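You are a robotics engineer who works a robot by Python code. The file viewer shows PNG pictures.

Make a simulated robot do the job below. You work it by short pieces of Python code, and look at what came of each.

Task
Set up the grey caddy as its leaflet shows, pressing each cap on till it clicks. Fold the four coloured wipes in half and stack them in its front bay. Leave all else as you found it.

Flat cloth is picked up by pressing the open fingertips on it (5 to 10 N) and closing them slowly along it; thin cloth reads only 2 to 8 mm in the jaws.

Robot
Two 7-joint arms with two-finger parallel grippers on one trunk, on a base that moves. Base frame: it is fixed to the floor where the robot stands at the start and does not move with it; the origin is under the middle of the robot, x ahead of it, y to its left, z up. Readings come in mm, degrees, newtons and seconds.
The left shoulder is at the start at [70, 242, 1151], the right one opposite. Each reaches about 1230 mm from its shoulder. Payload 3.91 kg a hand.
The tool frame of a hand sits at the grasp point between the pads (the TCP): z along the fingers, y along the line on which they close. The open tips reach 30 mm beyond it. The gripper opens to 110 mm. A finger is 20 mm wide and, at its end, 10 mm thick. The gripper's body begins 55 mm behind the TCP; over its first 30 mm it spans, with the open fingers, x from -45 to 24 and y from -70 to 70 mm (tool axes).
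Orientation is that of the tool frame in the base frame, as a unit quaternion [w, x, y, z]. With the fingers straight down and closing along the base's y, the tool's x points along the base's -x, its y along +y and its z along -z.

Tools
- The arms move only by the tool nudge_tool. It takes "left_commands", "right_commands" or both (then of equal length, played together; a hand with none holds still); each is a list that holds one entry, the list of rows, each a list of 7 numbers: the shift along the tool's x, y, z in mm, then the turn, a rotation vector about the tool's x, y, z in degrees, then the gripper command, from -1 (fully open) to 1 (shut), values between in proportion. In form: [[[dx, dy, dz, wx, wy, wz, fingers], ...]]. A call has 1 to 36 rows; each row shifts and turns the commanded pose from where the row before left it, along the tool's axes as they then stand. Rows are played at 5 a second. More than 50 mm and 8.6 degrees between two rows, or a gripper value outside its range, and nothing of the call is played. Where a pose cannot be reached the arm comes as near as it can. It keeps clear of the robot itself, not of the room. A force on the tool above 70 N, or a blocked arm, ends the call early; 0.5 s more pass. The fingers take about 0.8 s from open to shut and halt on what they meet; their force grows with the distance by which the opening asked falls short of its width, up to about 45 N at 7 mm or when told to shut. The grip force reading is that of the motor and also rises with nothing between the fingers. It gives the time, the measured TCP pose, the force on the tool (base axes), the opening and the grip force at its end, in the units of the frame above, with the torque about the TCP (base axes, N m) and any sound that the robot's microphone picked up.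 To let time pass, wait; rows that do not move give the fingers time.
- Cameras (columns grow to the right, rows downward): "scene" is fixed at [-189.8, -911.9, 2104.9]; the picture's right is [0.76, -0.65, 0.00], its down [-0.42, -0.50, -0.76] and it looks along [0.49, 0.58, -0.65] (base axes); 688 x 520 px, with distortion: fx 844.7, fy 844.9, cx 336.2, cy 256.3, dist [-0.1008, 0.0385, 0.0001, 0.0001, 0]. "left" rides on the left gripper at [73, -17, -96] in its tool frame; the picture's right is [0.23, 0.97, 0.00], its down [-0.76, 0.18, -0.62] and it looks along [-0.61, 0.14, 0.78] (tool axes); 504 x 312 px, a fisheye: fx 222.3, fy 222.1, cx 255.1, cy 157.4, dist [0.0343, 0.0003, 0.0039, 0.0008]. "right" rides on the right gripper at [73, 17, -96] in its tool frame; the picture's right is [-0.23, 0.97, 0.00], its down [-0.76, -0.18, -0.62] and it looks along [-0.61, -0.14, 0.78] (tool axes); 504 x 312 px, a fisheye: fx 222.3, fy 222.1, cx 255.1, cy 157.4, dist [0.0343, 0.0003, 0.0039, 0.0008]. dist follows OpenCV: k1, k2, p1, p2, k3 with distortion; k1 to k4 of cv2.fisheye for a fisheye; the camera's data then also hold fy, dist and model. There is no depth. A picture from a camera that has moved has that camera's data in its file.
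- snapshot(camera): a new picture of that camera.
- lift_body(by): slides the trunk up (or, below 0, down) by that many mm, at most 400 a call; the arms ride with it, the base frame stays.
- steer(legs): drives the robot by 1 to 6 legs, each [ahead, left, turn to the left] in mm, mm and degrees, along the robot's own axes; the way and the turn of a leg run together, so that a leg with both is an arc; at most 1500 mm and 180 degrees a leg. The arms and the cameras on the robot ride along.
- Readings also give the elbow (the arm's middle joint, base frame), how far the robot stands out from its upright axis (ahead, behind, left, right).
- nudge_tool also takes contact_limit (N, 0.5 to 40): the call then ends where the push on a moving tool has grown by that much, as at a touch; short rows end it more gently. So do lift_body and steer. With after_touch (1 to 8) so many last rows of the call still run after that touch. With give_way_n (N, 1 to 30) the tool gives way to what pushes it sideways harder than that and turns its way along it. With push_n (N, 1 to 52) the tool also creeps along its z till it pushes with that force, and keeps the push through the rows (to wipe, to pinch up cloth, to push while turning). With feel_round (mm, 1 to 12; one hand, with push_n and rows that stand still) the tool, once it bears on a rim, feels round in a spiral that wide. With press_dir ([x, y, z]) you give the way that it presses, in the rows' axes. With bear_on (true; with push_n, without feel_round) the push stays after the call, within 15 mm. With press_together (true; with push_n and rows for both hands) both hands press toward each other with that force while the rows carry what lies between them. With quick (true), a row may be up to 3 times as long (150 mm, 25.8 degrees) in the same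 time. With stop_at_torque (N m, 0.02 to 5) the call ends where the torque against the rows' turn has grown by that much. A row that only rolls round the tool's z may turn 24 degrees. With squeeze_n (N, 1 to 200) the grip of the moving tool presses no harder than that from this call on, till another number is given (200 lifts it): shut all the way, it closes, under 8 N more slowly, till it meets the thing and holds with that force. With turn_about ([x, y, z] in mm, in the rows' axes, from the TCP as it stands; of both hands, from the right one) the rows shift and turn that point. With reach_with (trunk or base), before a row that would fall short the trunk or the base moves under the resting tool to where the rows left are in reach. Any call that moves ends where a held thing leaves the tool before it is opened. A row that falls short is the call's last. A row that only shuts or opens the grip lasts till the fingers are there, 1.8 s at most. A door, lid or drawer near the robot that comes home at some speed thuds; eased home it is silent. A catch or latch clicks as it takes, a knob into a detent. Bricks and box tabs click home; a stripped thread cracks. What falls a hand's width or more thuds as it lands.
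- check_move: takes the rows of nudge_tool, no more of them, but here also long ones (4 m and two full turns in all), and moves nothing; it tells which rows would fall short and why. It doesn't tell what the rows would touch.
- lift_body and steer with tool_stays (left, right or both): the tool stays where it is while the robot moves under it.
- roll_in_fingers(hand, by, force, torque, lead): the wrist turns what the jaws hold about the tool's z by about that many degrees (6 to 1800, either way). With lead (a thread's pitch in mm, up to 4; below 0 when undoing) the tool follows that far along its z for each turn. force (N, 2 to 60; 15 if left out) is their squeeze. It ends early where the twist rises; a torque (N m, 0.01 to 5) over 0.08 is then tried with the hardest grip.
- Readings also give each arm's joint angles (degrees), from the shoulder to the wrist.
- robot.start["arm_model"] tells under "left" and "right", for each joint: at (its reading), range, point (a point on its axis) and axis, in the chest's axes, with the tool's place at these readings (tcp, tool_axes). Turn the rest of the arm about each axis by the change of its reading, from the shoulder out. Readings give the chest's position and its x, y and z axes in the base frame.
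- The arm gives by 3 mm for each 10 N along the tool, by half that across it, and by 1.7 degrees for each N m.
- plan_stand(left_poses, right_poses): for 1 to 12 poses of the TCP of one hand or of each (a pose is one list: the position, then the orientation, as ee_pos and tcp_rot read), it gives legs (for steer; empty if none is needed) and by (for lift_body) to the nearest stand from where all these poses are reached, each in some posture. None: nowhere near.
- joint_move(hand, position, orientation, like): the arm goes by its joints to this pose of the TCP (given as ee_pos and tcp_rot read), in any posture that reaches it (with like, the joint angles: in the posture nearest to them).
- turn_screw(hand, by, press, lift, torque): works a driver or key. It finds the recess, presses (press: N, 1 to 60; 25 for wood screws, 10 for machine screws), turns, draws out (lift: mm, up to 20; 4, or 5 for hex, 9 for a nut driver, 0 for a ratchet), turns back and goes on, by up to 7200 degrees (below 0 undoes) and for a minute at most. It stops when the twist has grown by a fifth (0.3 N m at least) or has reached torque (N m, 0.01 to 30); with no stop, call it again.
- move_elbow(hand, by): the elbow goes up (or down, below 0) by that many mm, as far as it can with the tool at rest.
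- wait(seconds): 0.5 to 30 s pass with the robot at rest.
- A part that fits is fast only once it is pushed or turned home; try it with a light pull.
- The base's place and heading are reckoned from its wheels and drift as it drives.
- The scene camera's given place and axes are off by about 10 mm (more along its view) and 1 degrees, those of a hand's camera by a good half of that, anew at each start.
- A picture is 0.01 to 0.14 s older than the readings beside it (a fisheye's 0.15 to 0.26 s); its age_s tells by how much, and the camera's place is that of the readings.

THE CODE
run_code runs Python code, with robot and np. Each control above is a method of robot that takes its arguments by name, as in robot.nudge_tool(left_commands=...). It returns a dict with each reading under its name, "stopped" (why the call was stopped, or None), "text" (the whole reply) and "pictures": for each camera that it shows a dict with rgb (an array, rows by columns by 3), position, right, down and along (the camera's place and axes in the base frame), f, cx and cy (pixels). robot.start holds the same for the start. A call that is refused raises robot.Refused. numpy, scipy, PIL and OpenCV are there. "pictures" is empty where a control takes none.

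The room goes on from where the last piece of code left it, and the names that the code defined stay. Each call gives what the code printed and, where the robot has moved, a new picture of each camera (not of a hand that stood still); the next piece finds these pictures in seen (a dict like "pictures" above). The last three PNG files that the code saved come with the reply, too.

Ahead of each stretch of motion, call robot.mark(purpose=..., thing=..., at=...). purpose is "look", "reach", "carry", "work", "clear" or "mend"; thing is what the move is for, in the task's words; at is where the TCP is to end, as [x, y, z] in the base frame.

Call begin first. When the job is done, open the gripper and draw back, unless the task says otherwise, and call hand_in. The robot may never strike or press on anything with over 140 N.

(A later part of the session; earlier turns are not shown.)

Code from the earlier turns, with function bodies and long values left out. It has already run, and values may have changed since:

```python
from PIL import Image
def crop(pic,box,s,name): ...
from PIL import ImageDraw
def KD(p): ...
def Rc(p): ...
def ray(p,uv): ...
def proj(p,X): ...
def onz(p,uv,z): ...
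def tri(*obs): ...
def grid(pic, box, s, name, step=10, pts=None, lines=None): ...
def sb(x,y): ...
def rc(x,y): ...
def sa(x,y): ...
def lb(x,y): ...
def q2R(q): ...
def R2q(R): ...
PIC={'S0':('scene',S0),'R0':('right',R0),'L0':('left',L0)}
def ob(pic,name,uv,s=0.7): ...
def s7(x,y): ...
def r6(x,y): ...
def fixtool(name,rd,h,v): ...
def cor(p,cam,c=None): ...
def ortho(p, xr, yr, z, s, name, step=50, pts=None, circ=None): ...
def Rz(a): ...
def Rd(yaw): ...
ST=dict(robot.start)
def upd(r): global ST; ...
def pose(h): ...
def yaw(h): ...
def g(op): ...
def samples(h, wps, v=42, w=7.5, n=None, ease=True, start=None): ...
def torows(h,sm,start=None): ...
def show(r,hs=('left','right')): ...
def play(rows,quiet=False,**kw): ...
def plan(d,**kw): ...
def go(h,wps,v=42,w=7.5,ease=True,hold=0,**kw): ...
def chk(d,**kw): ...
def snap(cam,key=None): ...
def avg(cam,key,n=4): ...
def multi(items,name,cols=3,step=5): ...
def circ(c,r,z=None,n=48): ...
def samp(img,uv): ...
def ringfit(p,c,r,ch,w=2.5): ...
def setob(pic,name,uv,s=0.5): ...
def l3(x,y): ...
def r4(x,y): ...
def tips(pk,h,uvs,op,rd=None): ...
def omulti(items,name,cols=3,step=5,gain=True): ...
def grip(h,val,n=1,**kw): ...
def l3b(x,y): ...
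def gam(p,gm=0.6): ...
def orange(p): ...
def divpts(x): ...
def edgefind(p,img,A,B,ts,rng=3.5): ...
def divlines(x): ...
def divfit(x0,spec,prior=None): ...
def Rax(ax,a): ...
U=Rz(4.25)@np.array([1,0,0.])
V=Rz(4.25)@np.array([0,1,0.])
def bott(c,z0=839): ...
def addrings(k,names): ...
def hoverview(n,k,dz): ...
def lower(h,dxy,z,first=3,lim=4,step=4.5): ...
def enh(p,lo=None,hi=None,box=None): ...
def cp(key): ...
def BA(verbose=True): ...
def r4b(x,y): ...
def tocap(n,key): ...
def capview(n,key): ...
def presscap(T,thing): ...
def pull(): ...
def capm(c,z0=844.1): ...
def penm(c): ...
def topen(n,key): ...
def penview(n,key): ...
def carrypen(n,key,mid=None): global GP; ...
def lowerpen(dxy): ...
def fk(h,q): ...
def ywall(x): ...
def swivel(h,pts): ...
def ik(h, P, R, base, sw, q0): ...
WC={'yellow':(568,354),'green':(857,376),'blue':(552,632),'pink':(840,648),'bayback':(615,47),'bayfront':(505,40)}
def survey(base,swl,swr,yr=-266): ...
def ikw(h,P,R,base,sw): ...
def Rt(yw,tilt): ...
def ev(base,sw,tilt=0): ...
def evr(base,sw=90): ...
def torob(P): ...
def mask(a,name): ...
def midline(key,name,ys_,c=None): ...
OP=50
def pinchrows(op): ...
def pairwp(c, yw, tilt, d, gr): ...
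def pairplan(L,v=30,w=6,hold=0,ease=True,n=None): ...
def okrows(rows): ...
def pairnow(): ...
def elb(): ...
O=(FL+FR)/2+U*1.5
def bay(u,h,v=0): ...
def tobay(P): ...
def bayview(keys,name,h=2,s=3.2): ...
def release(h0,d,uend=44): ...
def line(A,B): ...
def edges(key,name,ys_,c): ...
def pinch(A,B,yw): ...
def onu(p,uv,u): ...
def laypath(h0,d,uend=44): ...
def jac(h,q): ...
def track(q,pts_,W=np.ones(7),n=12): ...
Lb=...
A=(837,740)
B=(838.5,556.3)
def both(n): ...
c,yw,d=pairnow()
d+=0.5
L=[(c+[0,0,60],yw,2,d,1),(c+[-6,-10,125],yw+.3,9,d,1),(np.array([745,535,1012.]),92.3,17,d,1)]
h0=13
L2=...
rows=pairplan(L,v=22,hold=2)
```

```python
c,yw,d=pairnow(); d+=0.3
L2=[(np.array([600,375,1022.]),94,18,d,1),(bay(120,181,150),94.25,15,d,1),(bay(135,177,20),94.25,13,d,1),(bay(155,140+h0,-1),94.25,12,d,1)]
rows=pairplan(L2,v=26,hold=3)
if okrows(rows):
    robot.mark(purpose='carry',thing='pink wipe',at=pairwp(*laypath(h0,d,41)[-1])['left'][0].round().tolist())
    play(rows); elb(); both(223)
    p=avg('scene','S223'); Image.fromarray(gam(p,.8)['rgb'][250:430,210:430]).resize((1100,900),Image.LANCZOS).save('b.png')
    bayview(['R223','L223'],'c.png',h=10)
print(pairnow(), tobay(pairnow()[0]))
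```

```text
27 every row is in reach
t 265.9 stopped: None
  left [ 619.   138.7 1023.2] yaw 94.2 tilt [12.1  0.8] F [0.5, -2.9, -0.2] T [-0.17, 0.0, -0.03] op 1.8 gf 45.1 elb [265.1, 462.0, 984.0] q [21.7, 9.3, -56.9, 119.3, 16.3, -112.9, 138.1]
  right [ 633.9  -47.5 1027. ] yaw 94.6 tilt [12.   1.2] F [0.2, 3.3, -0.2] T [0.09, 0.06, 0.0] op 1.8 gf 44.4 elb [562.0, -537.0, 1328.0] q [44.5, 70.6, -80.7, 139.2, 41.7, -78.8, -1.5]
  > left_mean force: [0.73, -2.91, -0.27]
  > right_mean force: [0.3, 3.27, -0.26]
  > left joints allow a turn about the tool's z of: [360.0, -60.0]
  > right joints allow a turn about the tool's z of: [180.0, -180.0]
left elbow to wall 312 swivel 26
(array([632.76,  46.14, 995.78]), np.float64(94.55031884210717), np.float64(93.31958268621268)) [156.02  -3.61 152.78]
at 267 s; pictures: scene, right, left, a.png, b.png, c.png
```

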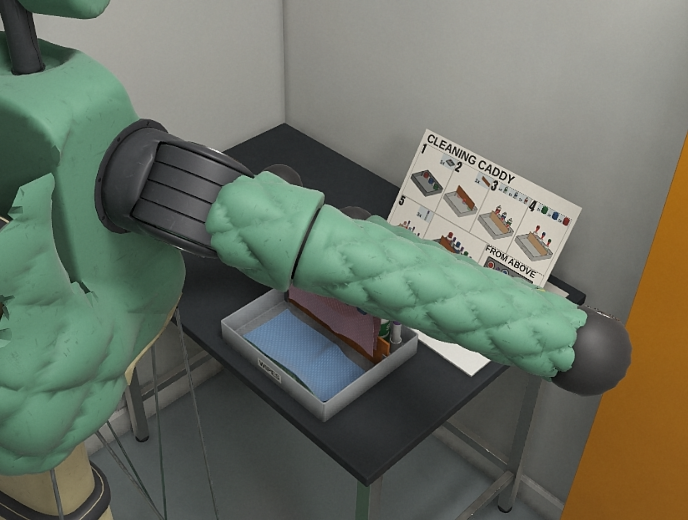

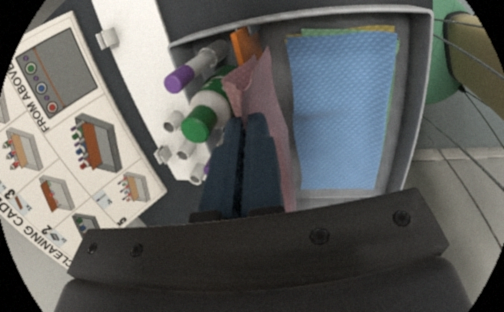

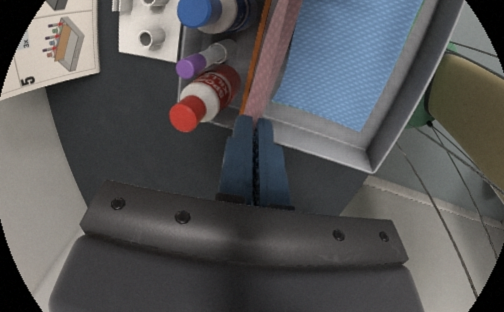

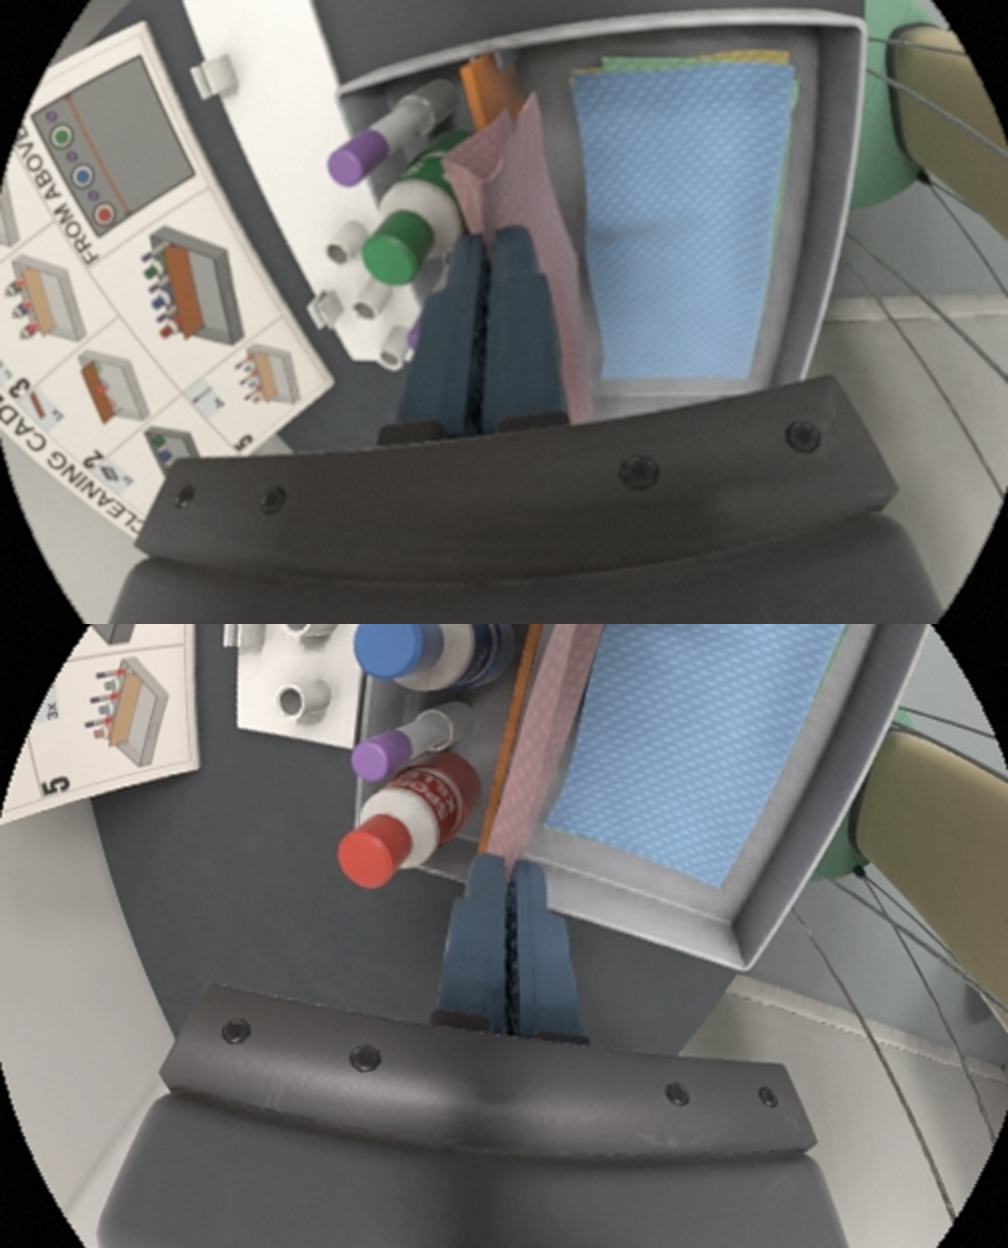

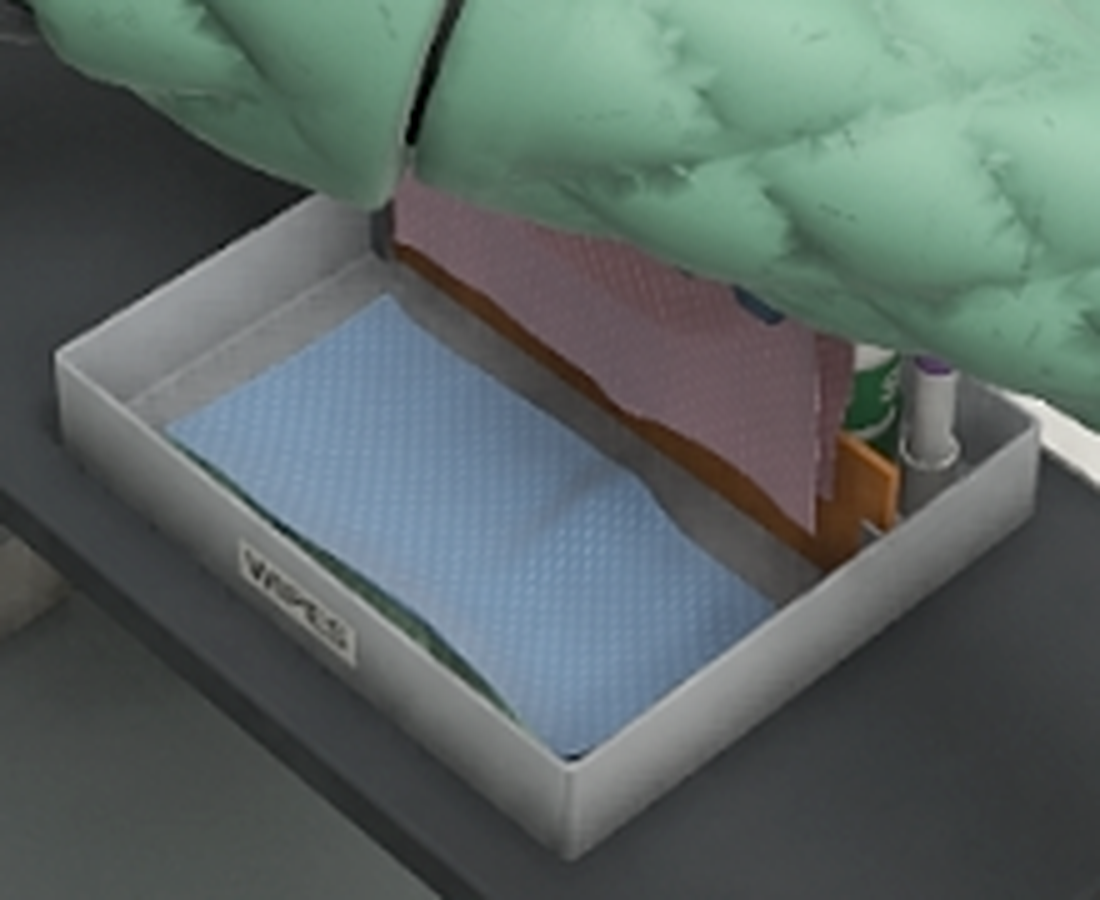

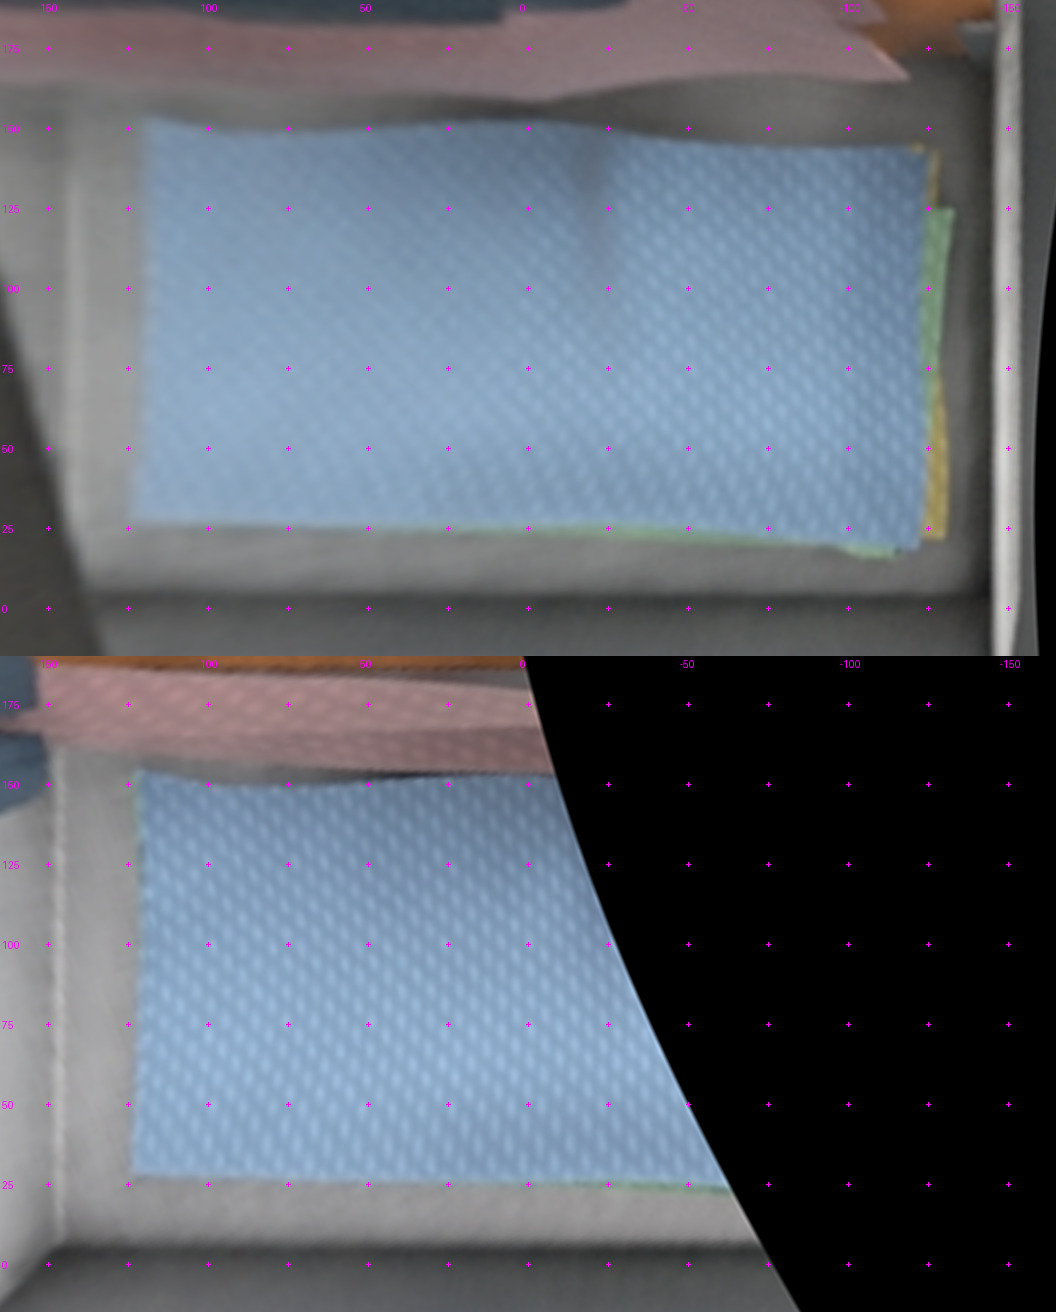

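```python
import itertools
def crop(k,cx,cy,r=30,s=8):
    p=gam(PIC[k][1],.7)['rgb']; return Image.fromarray(p[max(cy-r,0):max(cy-r,0)+2*r,cx-r:cx+r]).resize((2*r*s,2*r*s),Image.BICUBIC)
o=Image.new('RGB',(1440,480)); o.paste(crop('R223',394,32),(0,0)); o.paste(crop('R215',280,47),(480,0)); o.paste(crop('S220',325,400),(960,0)); o.save('a.png')
for hh in(8,12,16,20,24):
    X=[]
    for k,uv in(('R223',(393.6,31)),('R215',(280.2,46.8))):
        p=cp(k); us=np.arange(0,60,.25); vs=np.arange(-150,-90,.25); Vv,Uu=np.meshgrid(vs,us)
        P=O+np.outer(Uu.ravel(),U)+np.outer(Vv.ravel(),V)+[0,0,hh]; e=np.linalg.norm(proj(p,P)-uv,axis=1); i=e.argmin(); X.append((Uu.ravel()[i],Vv.ravel()[i]))
    print(hh,X)
```

```text
8 [(np.float64(21.5), np.float64(-123.5)), (np.float64(20.75), np.float64(-120.25))]
12 [(np.float64(23.0), np.float64(-124.0)), (np.float64(20.25), np.float64(-121.0))]
16 [(np.float64(24.25), np.float64(-124.75)), (np.float64(19.75), np.float64(-122.0))]
20 [(np.float64(25.75), np.float64(-125.5)), (np.float64(19.5), np.float64(-122.75))]
24 [(np.float64(27.0), np.float64(-126.25)), (np.float64(19.0), np.float64(-123.5))]
at 267 s; pictures: a.png
```

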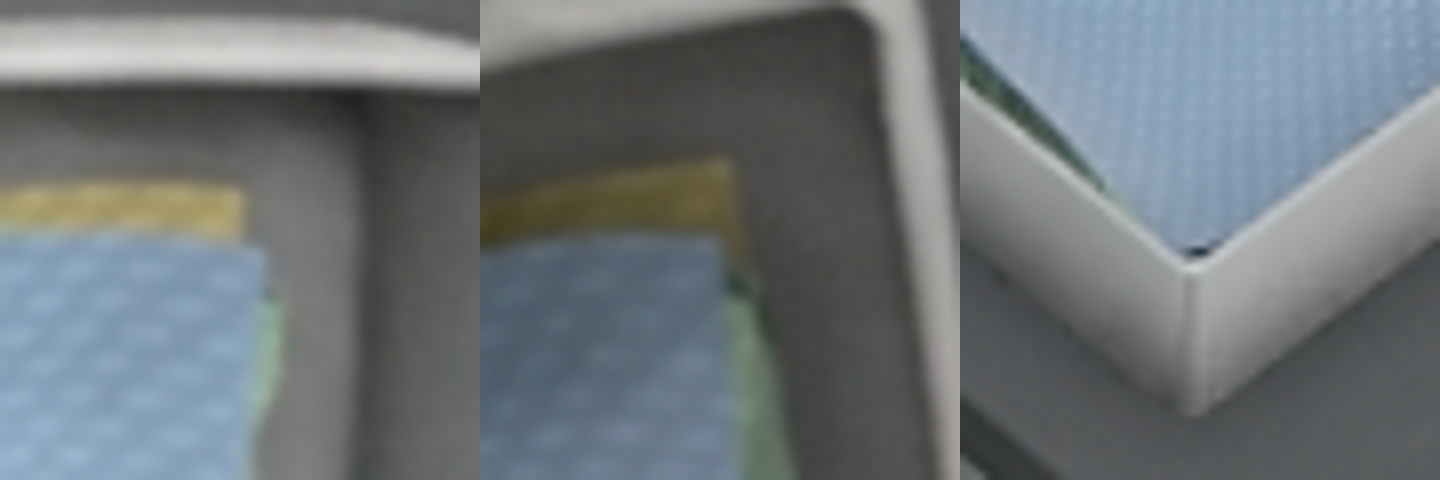

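```python
c,yw,d=pairnow(); Y=92.9
Lp=[(bay(158,133,-2),Y,12,d,1),(bay(149.5,119,-2),Y,12,d,1),(bay(120,92,-2),Y,12,d,1),(bay(79,54,-2),Y,11,d,1),(bay(40,21,-2),Y,10,d,1)]
rows=pairplan(Lp,v=10,hold=2)
if okrows(rows):
    play(rows); elb(); both(224)
    bayview(['R224','L224'],'b.png',h=12)
print(pairnow(), tobay(pairnow()[0]))
```

```text
22 every row is in reach
t 271.2 stopped: None
  left [507.9 131.  893.8] yaw 93.1 tilt [9.9 0.7] F [0.9, -3.4, -0.4] T [-0.14, 0.05, -0.02] op 1.8 gf 44.7 elb [144.0, 491.0, 962.0] q [10.8, 17.0, -63.7, 119.5, 9.8, -101.7, 140.3]
  right [517.3 -55.6 893.8] yaw 93.0 tilt [9.8 0.3] F [0.3, 3.7, 0.3] T [0.09, 0.06, 0.0] op 1.8 gf 45.4 elb [536.0, -523.0, 1254.0] q [31.1, 65.2, -89.5, 135.9, 22.7, -75.4, 9.2]
  > left_mean force: [0.65, -3.38, -0.24]
  > right_mean force: [0.09, 3.68, 0.22]
  > left joints allow a turn about the tool's z of: [360.0, -60.0]
  > right joints allow a turn about the tool's z of: [250.0, -210.0]
left elbow to wall 274 swivel 24
(array([517.77,  37.94, 864.25]), np.float64(92.86849905163265), np.float64(93.52531960853966)) [40.74 -3.26 21.25]
at 271 s; pictures: scene, right, left, a.png, b.png
```

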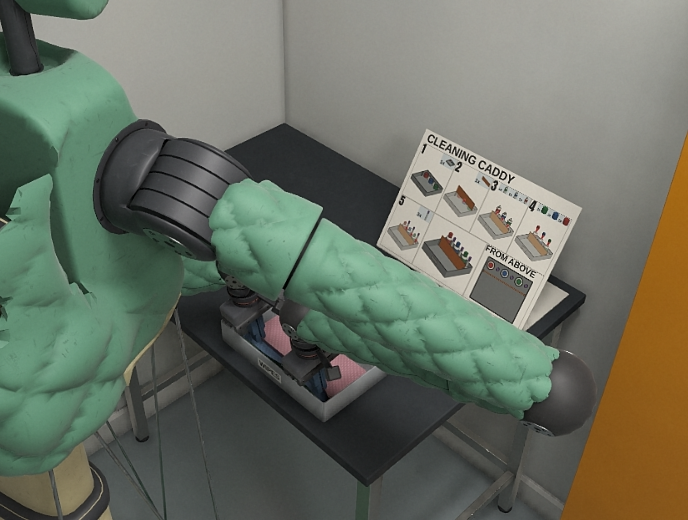

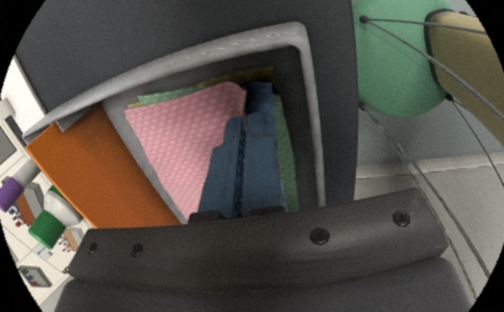

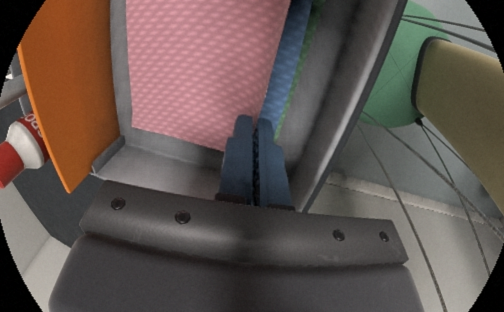

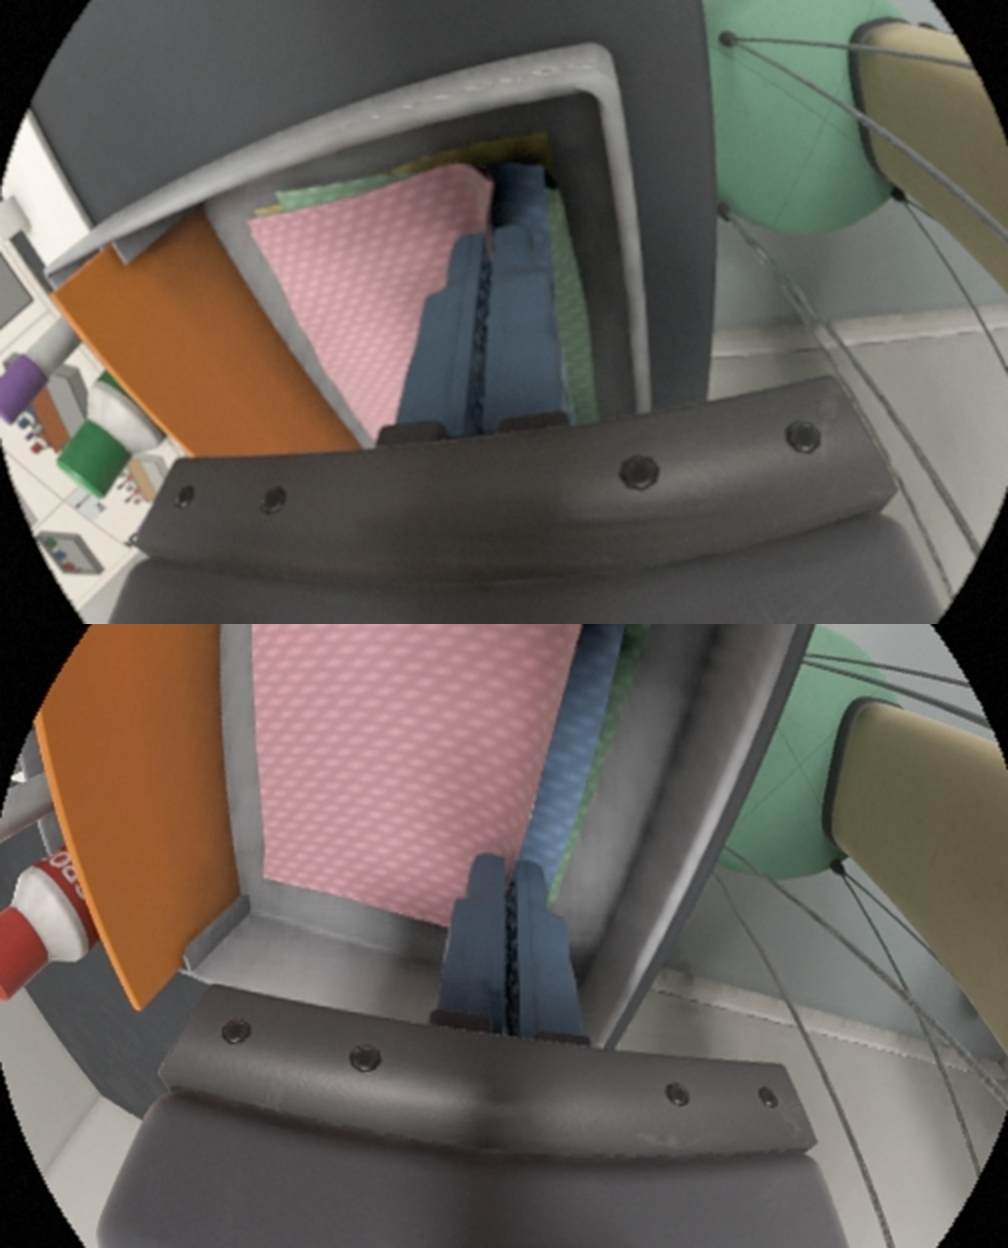

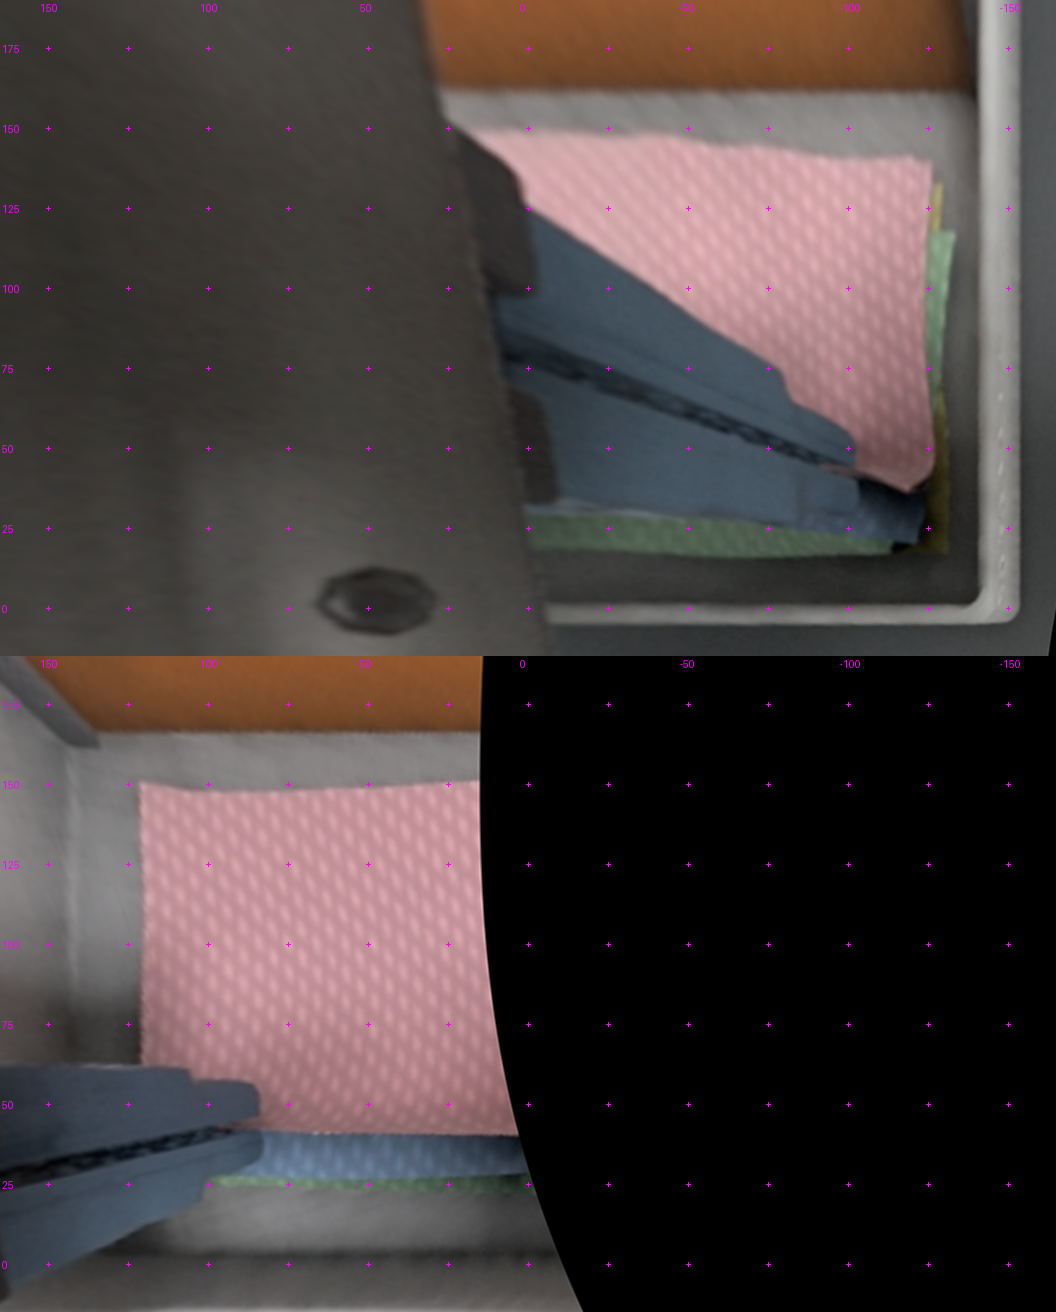

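```python
robot.mark(purpose='clear',thing='pink wipe',at=pairwp(bay(38,104,-2),Y,10,d,0)['left'][0].round().tolist())
play({h:[[0,0,0,0,0,0,g(17)],[0,0,0,0,0,0,g(17)]] for h in('left','right')},quiet=True)
Lr=[(bay(36,29,-2),Y,10,d,g(17)),(bay(32,48,-2),Y,10,d,g(17)),(bay(38,104,-2),Y,10,d,g(24))]
play(pairplan(Lr,v=18,hold=2)); elb(); both(225)
bayview(['R225','L225'],'b.png',h=12)
```

```text
t 274.6 stopped: None
  left [504.5 131.1 977.1] yaw 93.1 tilt [9.8 0.6] F [0.5, 0.1, -0.4] T [-0.04, 0.04, 0.0] op 22.8 gf 0.2 elb [171.9, 481.0, 963.0] q [13.1, 14.9, -62.1, 126.7, 12.1, -111.9, 141.1]
  right [515.  -54.5 976.5] yaw 92.5 tilt [9.8 0.6] F [0.4, 0.2, 0.0] T [-0.01, 0.03, -0.01] op 22.8 gf 0.0 elb [538.0, -537.0, 1285.0] q [34.0, 68.6, -86.0, 144.3, 28.3, -81.0, 9.3]
  > left_mean force: [0.43, 0.2, -0.31]
  > right_mean force: [0.28, 0.1, 0.19]
  > left joints allow a turn about the tool's z of: [360.0, -60.0]
  > right joints allow a turn about the tool's z of: [250.0, -200.0]
left elbow to wall 286 swivel 23
at 275 s; pictures: scene, right, left, a.png, b.png
```

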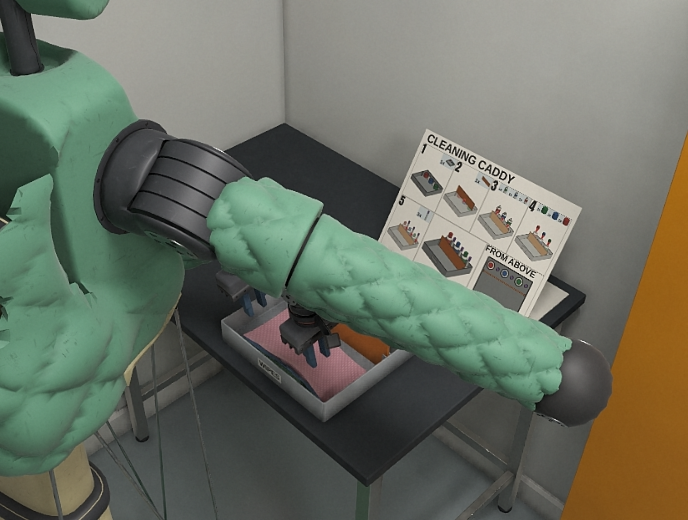

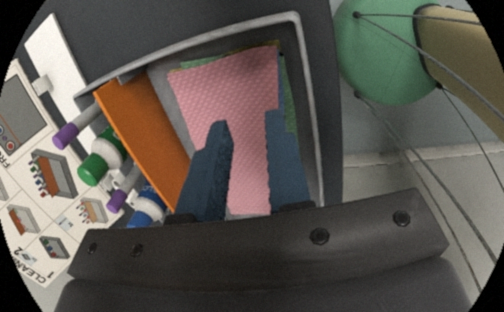

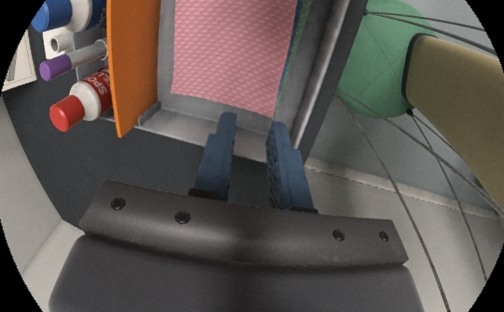

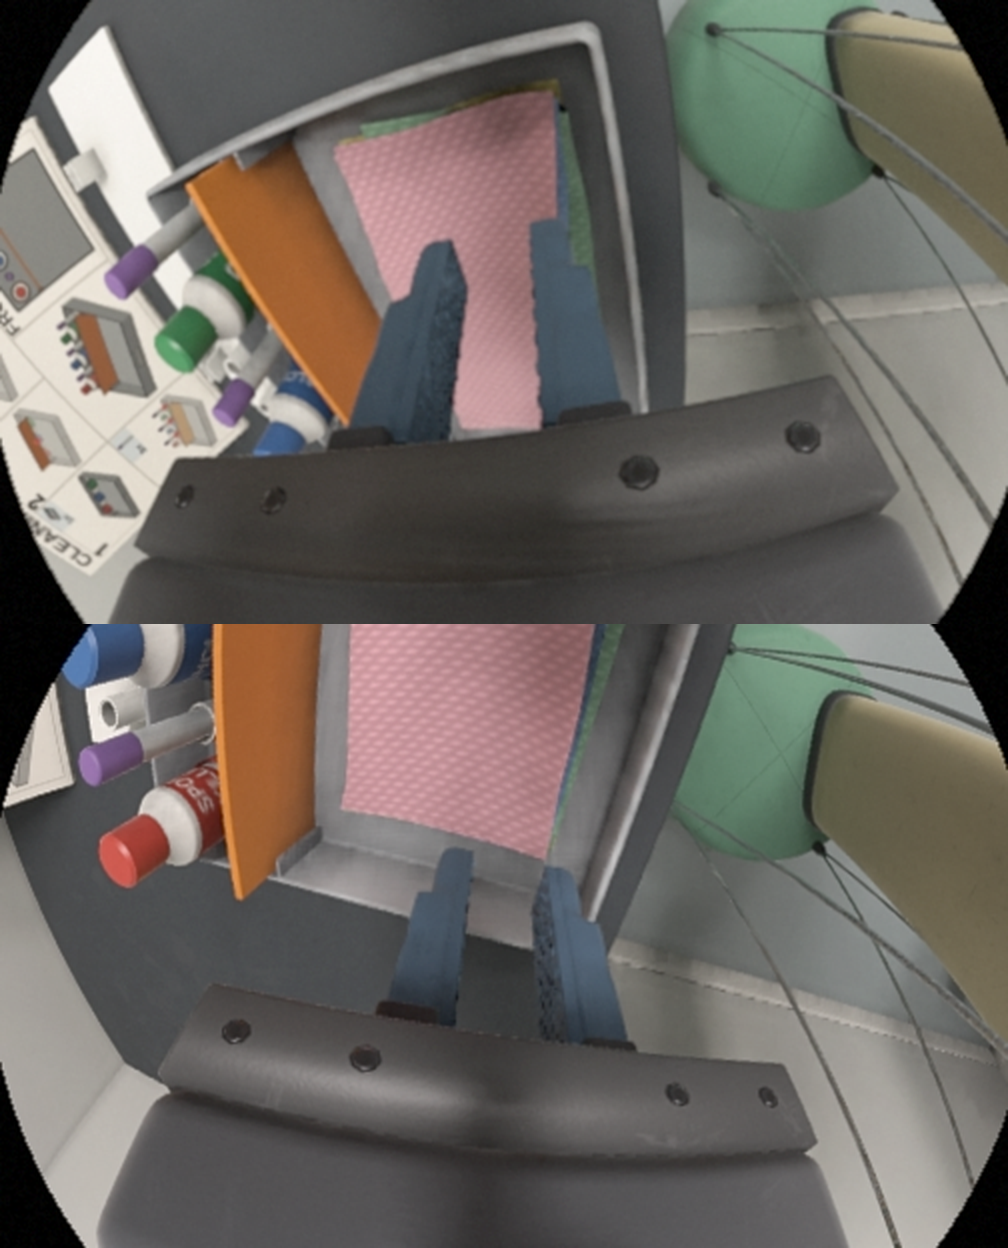

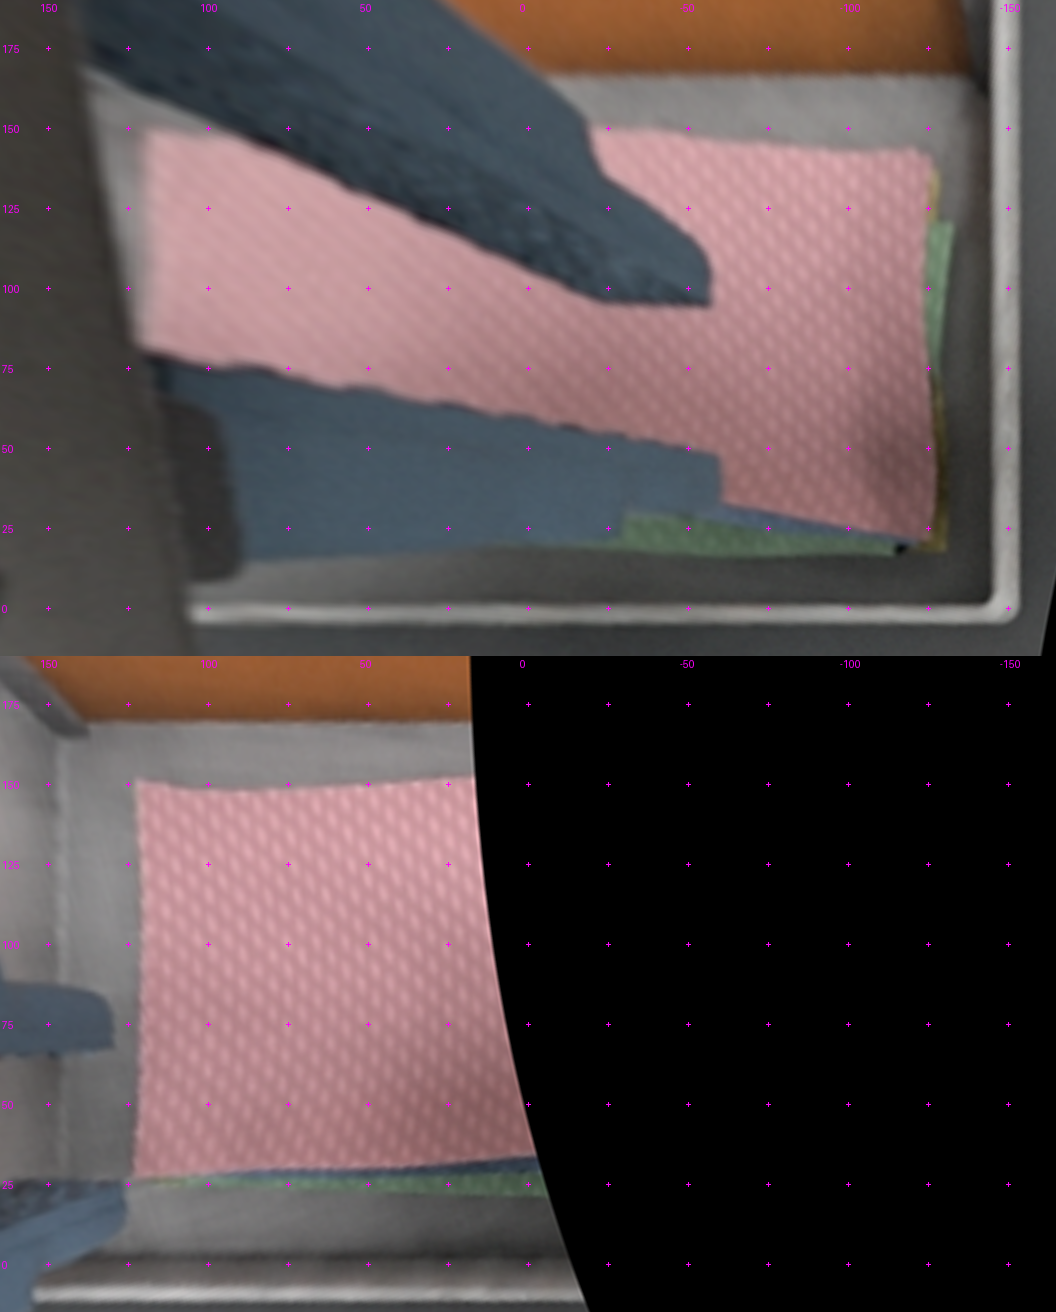

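```python
for Lf in ([(bay(55,160,25),93,17,d,g(55)),(bay(68,215,70),93,24,d,g(80))],):
    rows=pairplan(Lf,v=28,hold=2)
    q=track(ST['left_joint angles'],[(pairwp(*l)['left'][0],pairwp(*l)['left'][1]) for l in Lf])
    ok=okrows(rows)
if ok:
    robot.mark(purpose='clear',thing='grey caddy',at=pairwp(*Lf[-1])['left'][0].round().tolist())
    play(rows); elb(); both(226)
    p=avg('scene','S226'); Image.fromarray(gam(p,.8)['rgb'][230:430,210:450]).resize((1200,1000),Image.LANCZOS).save('c.png')
    bayview(['R226','S226'],'b.png',h=12)
```

```text
[ 516.  160. 1032.] [  16.   17.  -61.  133.   11. -113.  140.] sw 26 wall 267
[ 522.  206. 1085.] [  18.   20.  -57.  139.   11. -113.  139.] sw 31 wall 229
9 right hand would fall short: row 1, 2, 3, 4, 5, 6, 7 (row 1: joint 4 at its end (1 is at the shoulder); short by 9.0 mm and 1.0 degrees; the last pose is in reach with the trunk moved by -550.0 mm; with reach_with the robot looks for a place from which the rows are in reach)
at 275 s; pictures: scene
```

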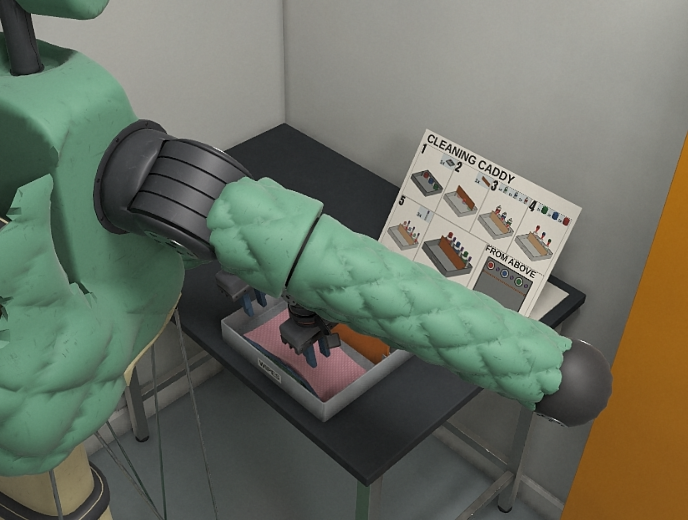

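```python
Lf=[(bay(65,125,55),93,11,d,g(45)),(bay(100,175,135),93,14,d,g(70)),(bay(115,200,175),93,16,d,g(80))]
rows=pairplan(Lf,v=34,hold=2)
q=track(ST['left_joint angles'],[(pairwp(*l)['left'][0],pairwp(*l)['left'][1]) for l in Lf])
ok=okrows(rows)
```

```text
[527. 191. 997.] [  15.   19.  -57.  129.   17. -112.  138.] sw 28 wall 249
[ 554.  273. 1047.] [  18.   24.  -49.  133.   24. -112.  134.] sw 34 wall 194
[ 565.  314. 1072.] [  19.   27.  -45.  134.   27. -111.  132.] sw 37 wall 166
10 every row is in reach
at 275 s; pictures: scene
```

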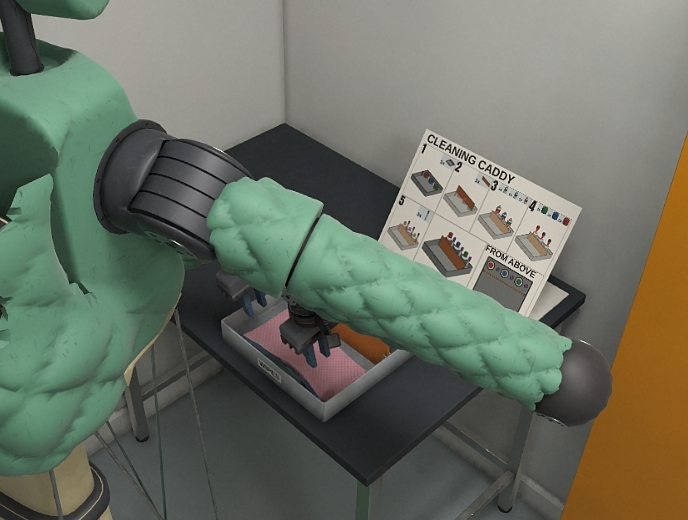

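```python
Lf=[(bay(68,125,50),93,12,d,g(45)),(bay(103,170,110),93,16,d,g(70)),(bay(118,195,135),93,18,d,g(80))]
rows=pairplan(Lf,v=32,hold=2)
if okrows(rows):
    robot.mark(purpose='clear',thing='grey caddy',at=pairwp(*Lf[-1])['left'][0].round().tolist())
    play(rows); elb(); both(226)
    p=avg('scene','S226'); Image.fromarray(gam(p,.8)['rgb'][230:430,210:450]).resize((1200,1000),Image.LANCZOS).save('c.png')
    bayview(['R226','S226'],'b.png',h=12)
```

```text
10 every row is in reach
t 276.7 stopped: None
  left [ 570.3  273.8 1067.6] yaw 92.8 tilt [17.8  1. ] F [0.5, 0.1, -0.5] T [-0.04, 0.03, 0.0] op 80.0 gf 0.1 elb [194.0, 578.0, 1007.0] q [19.4, 23.6, -49.1, 133.1, 21.0, -110.2, 133.7]
  right [ 578.9   87.7 1066.8] yaw 92.9 tilt [17.7  0.9] F [0.7, 0.0, -0.1] T [0.0, 0.06, 0.0] op 79.8 gf 0.1 elb [636.0, -400.0, 1222.0] q [45.7, 50.6, -80.3, 142.6, 35.2, -100.3, 12.2]
  > left_mean force: [0.24, 0.19, -0.23]
  > right_mean force: [0.58, 0.12, 0.04]
  > left joints allow a turn about the tool's z of: [360.0, -80.0]
  > right joints allow a turn about the tool's z of: [190.0, -220.0]
left elbow to wall 191 swivel 35
at 277 s; pictures: scene, right, left, a.png, c.png, b.png
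```

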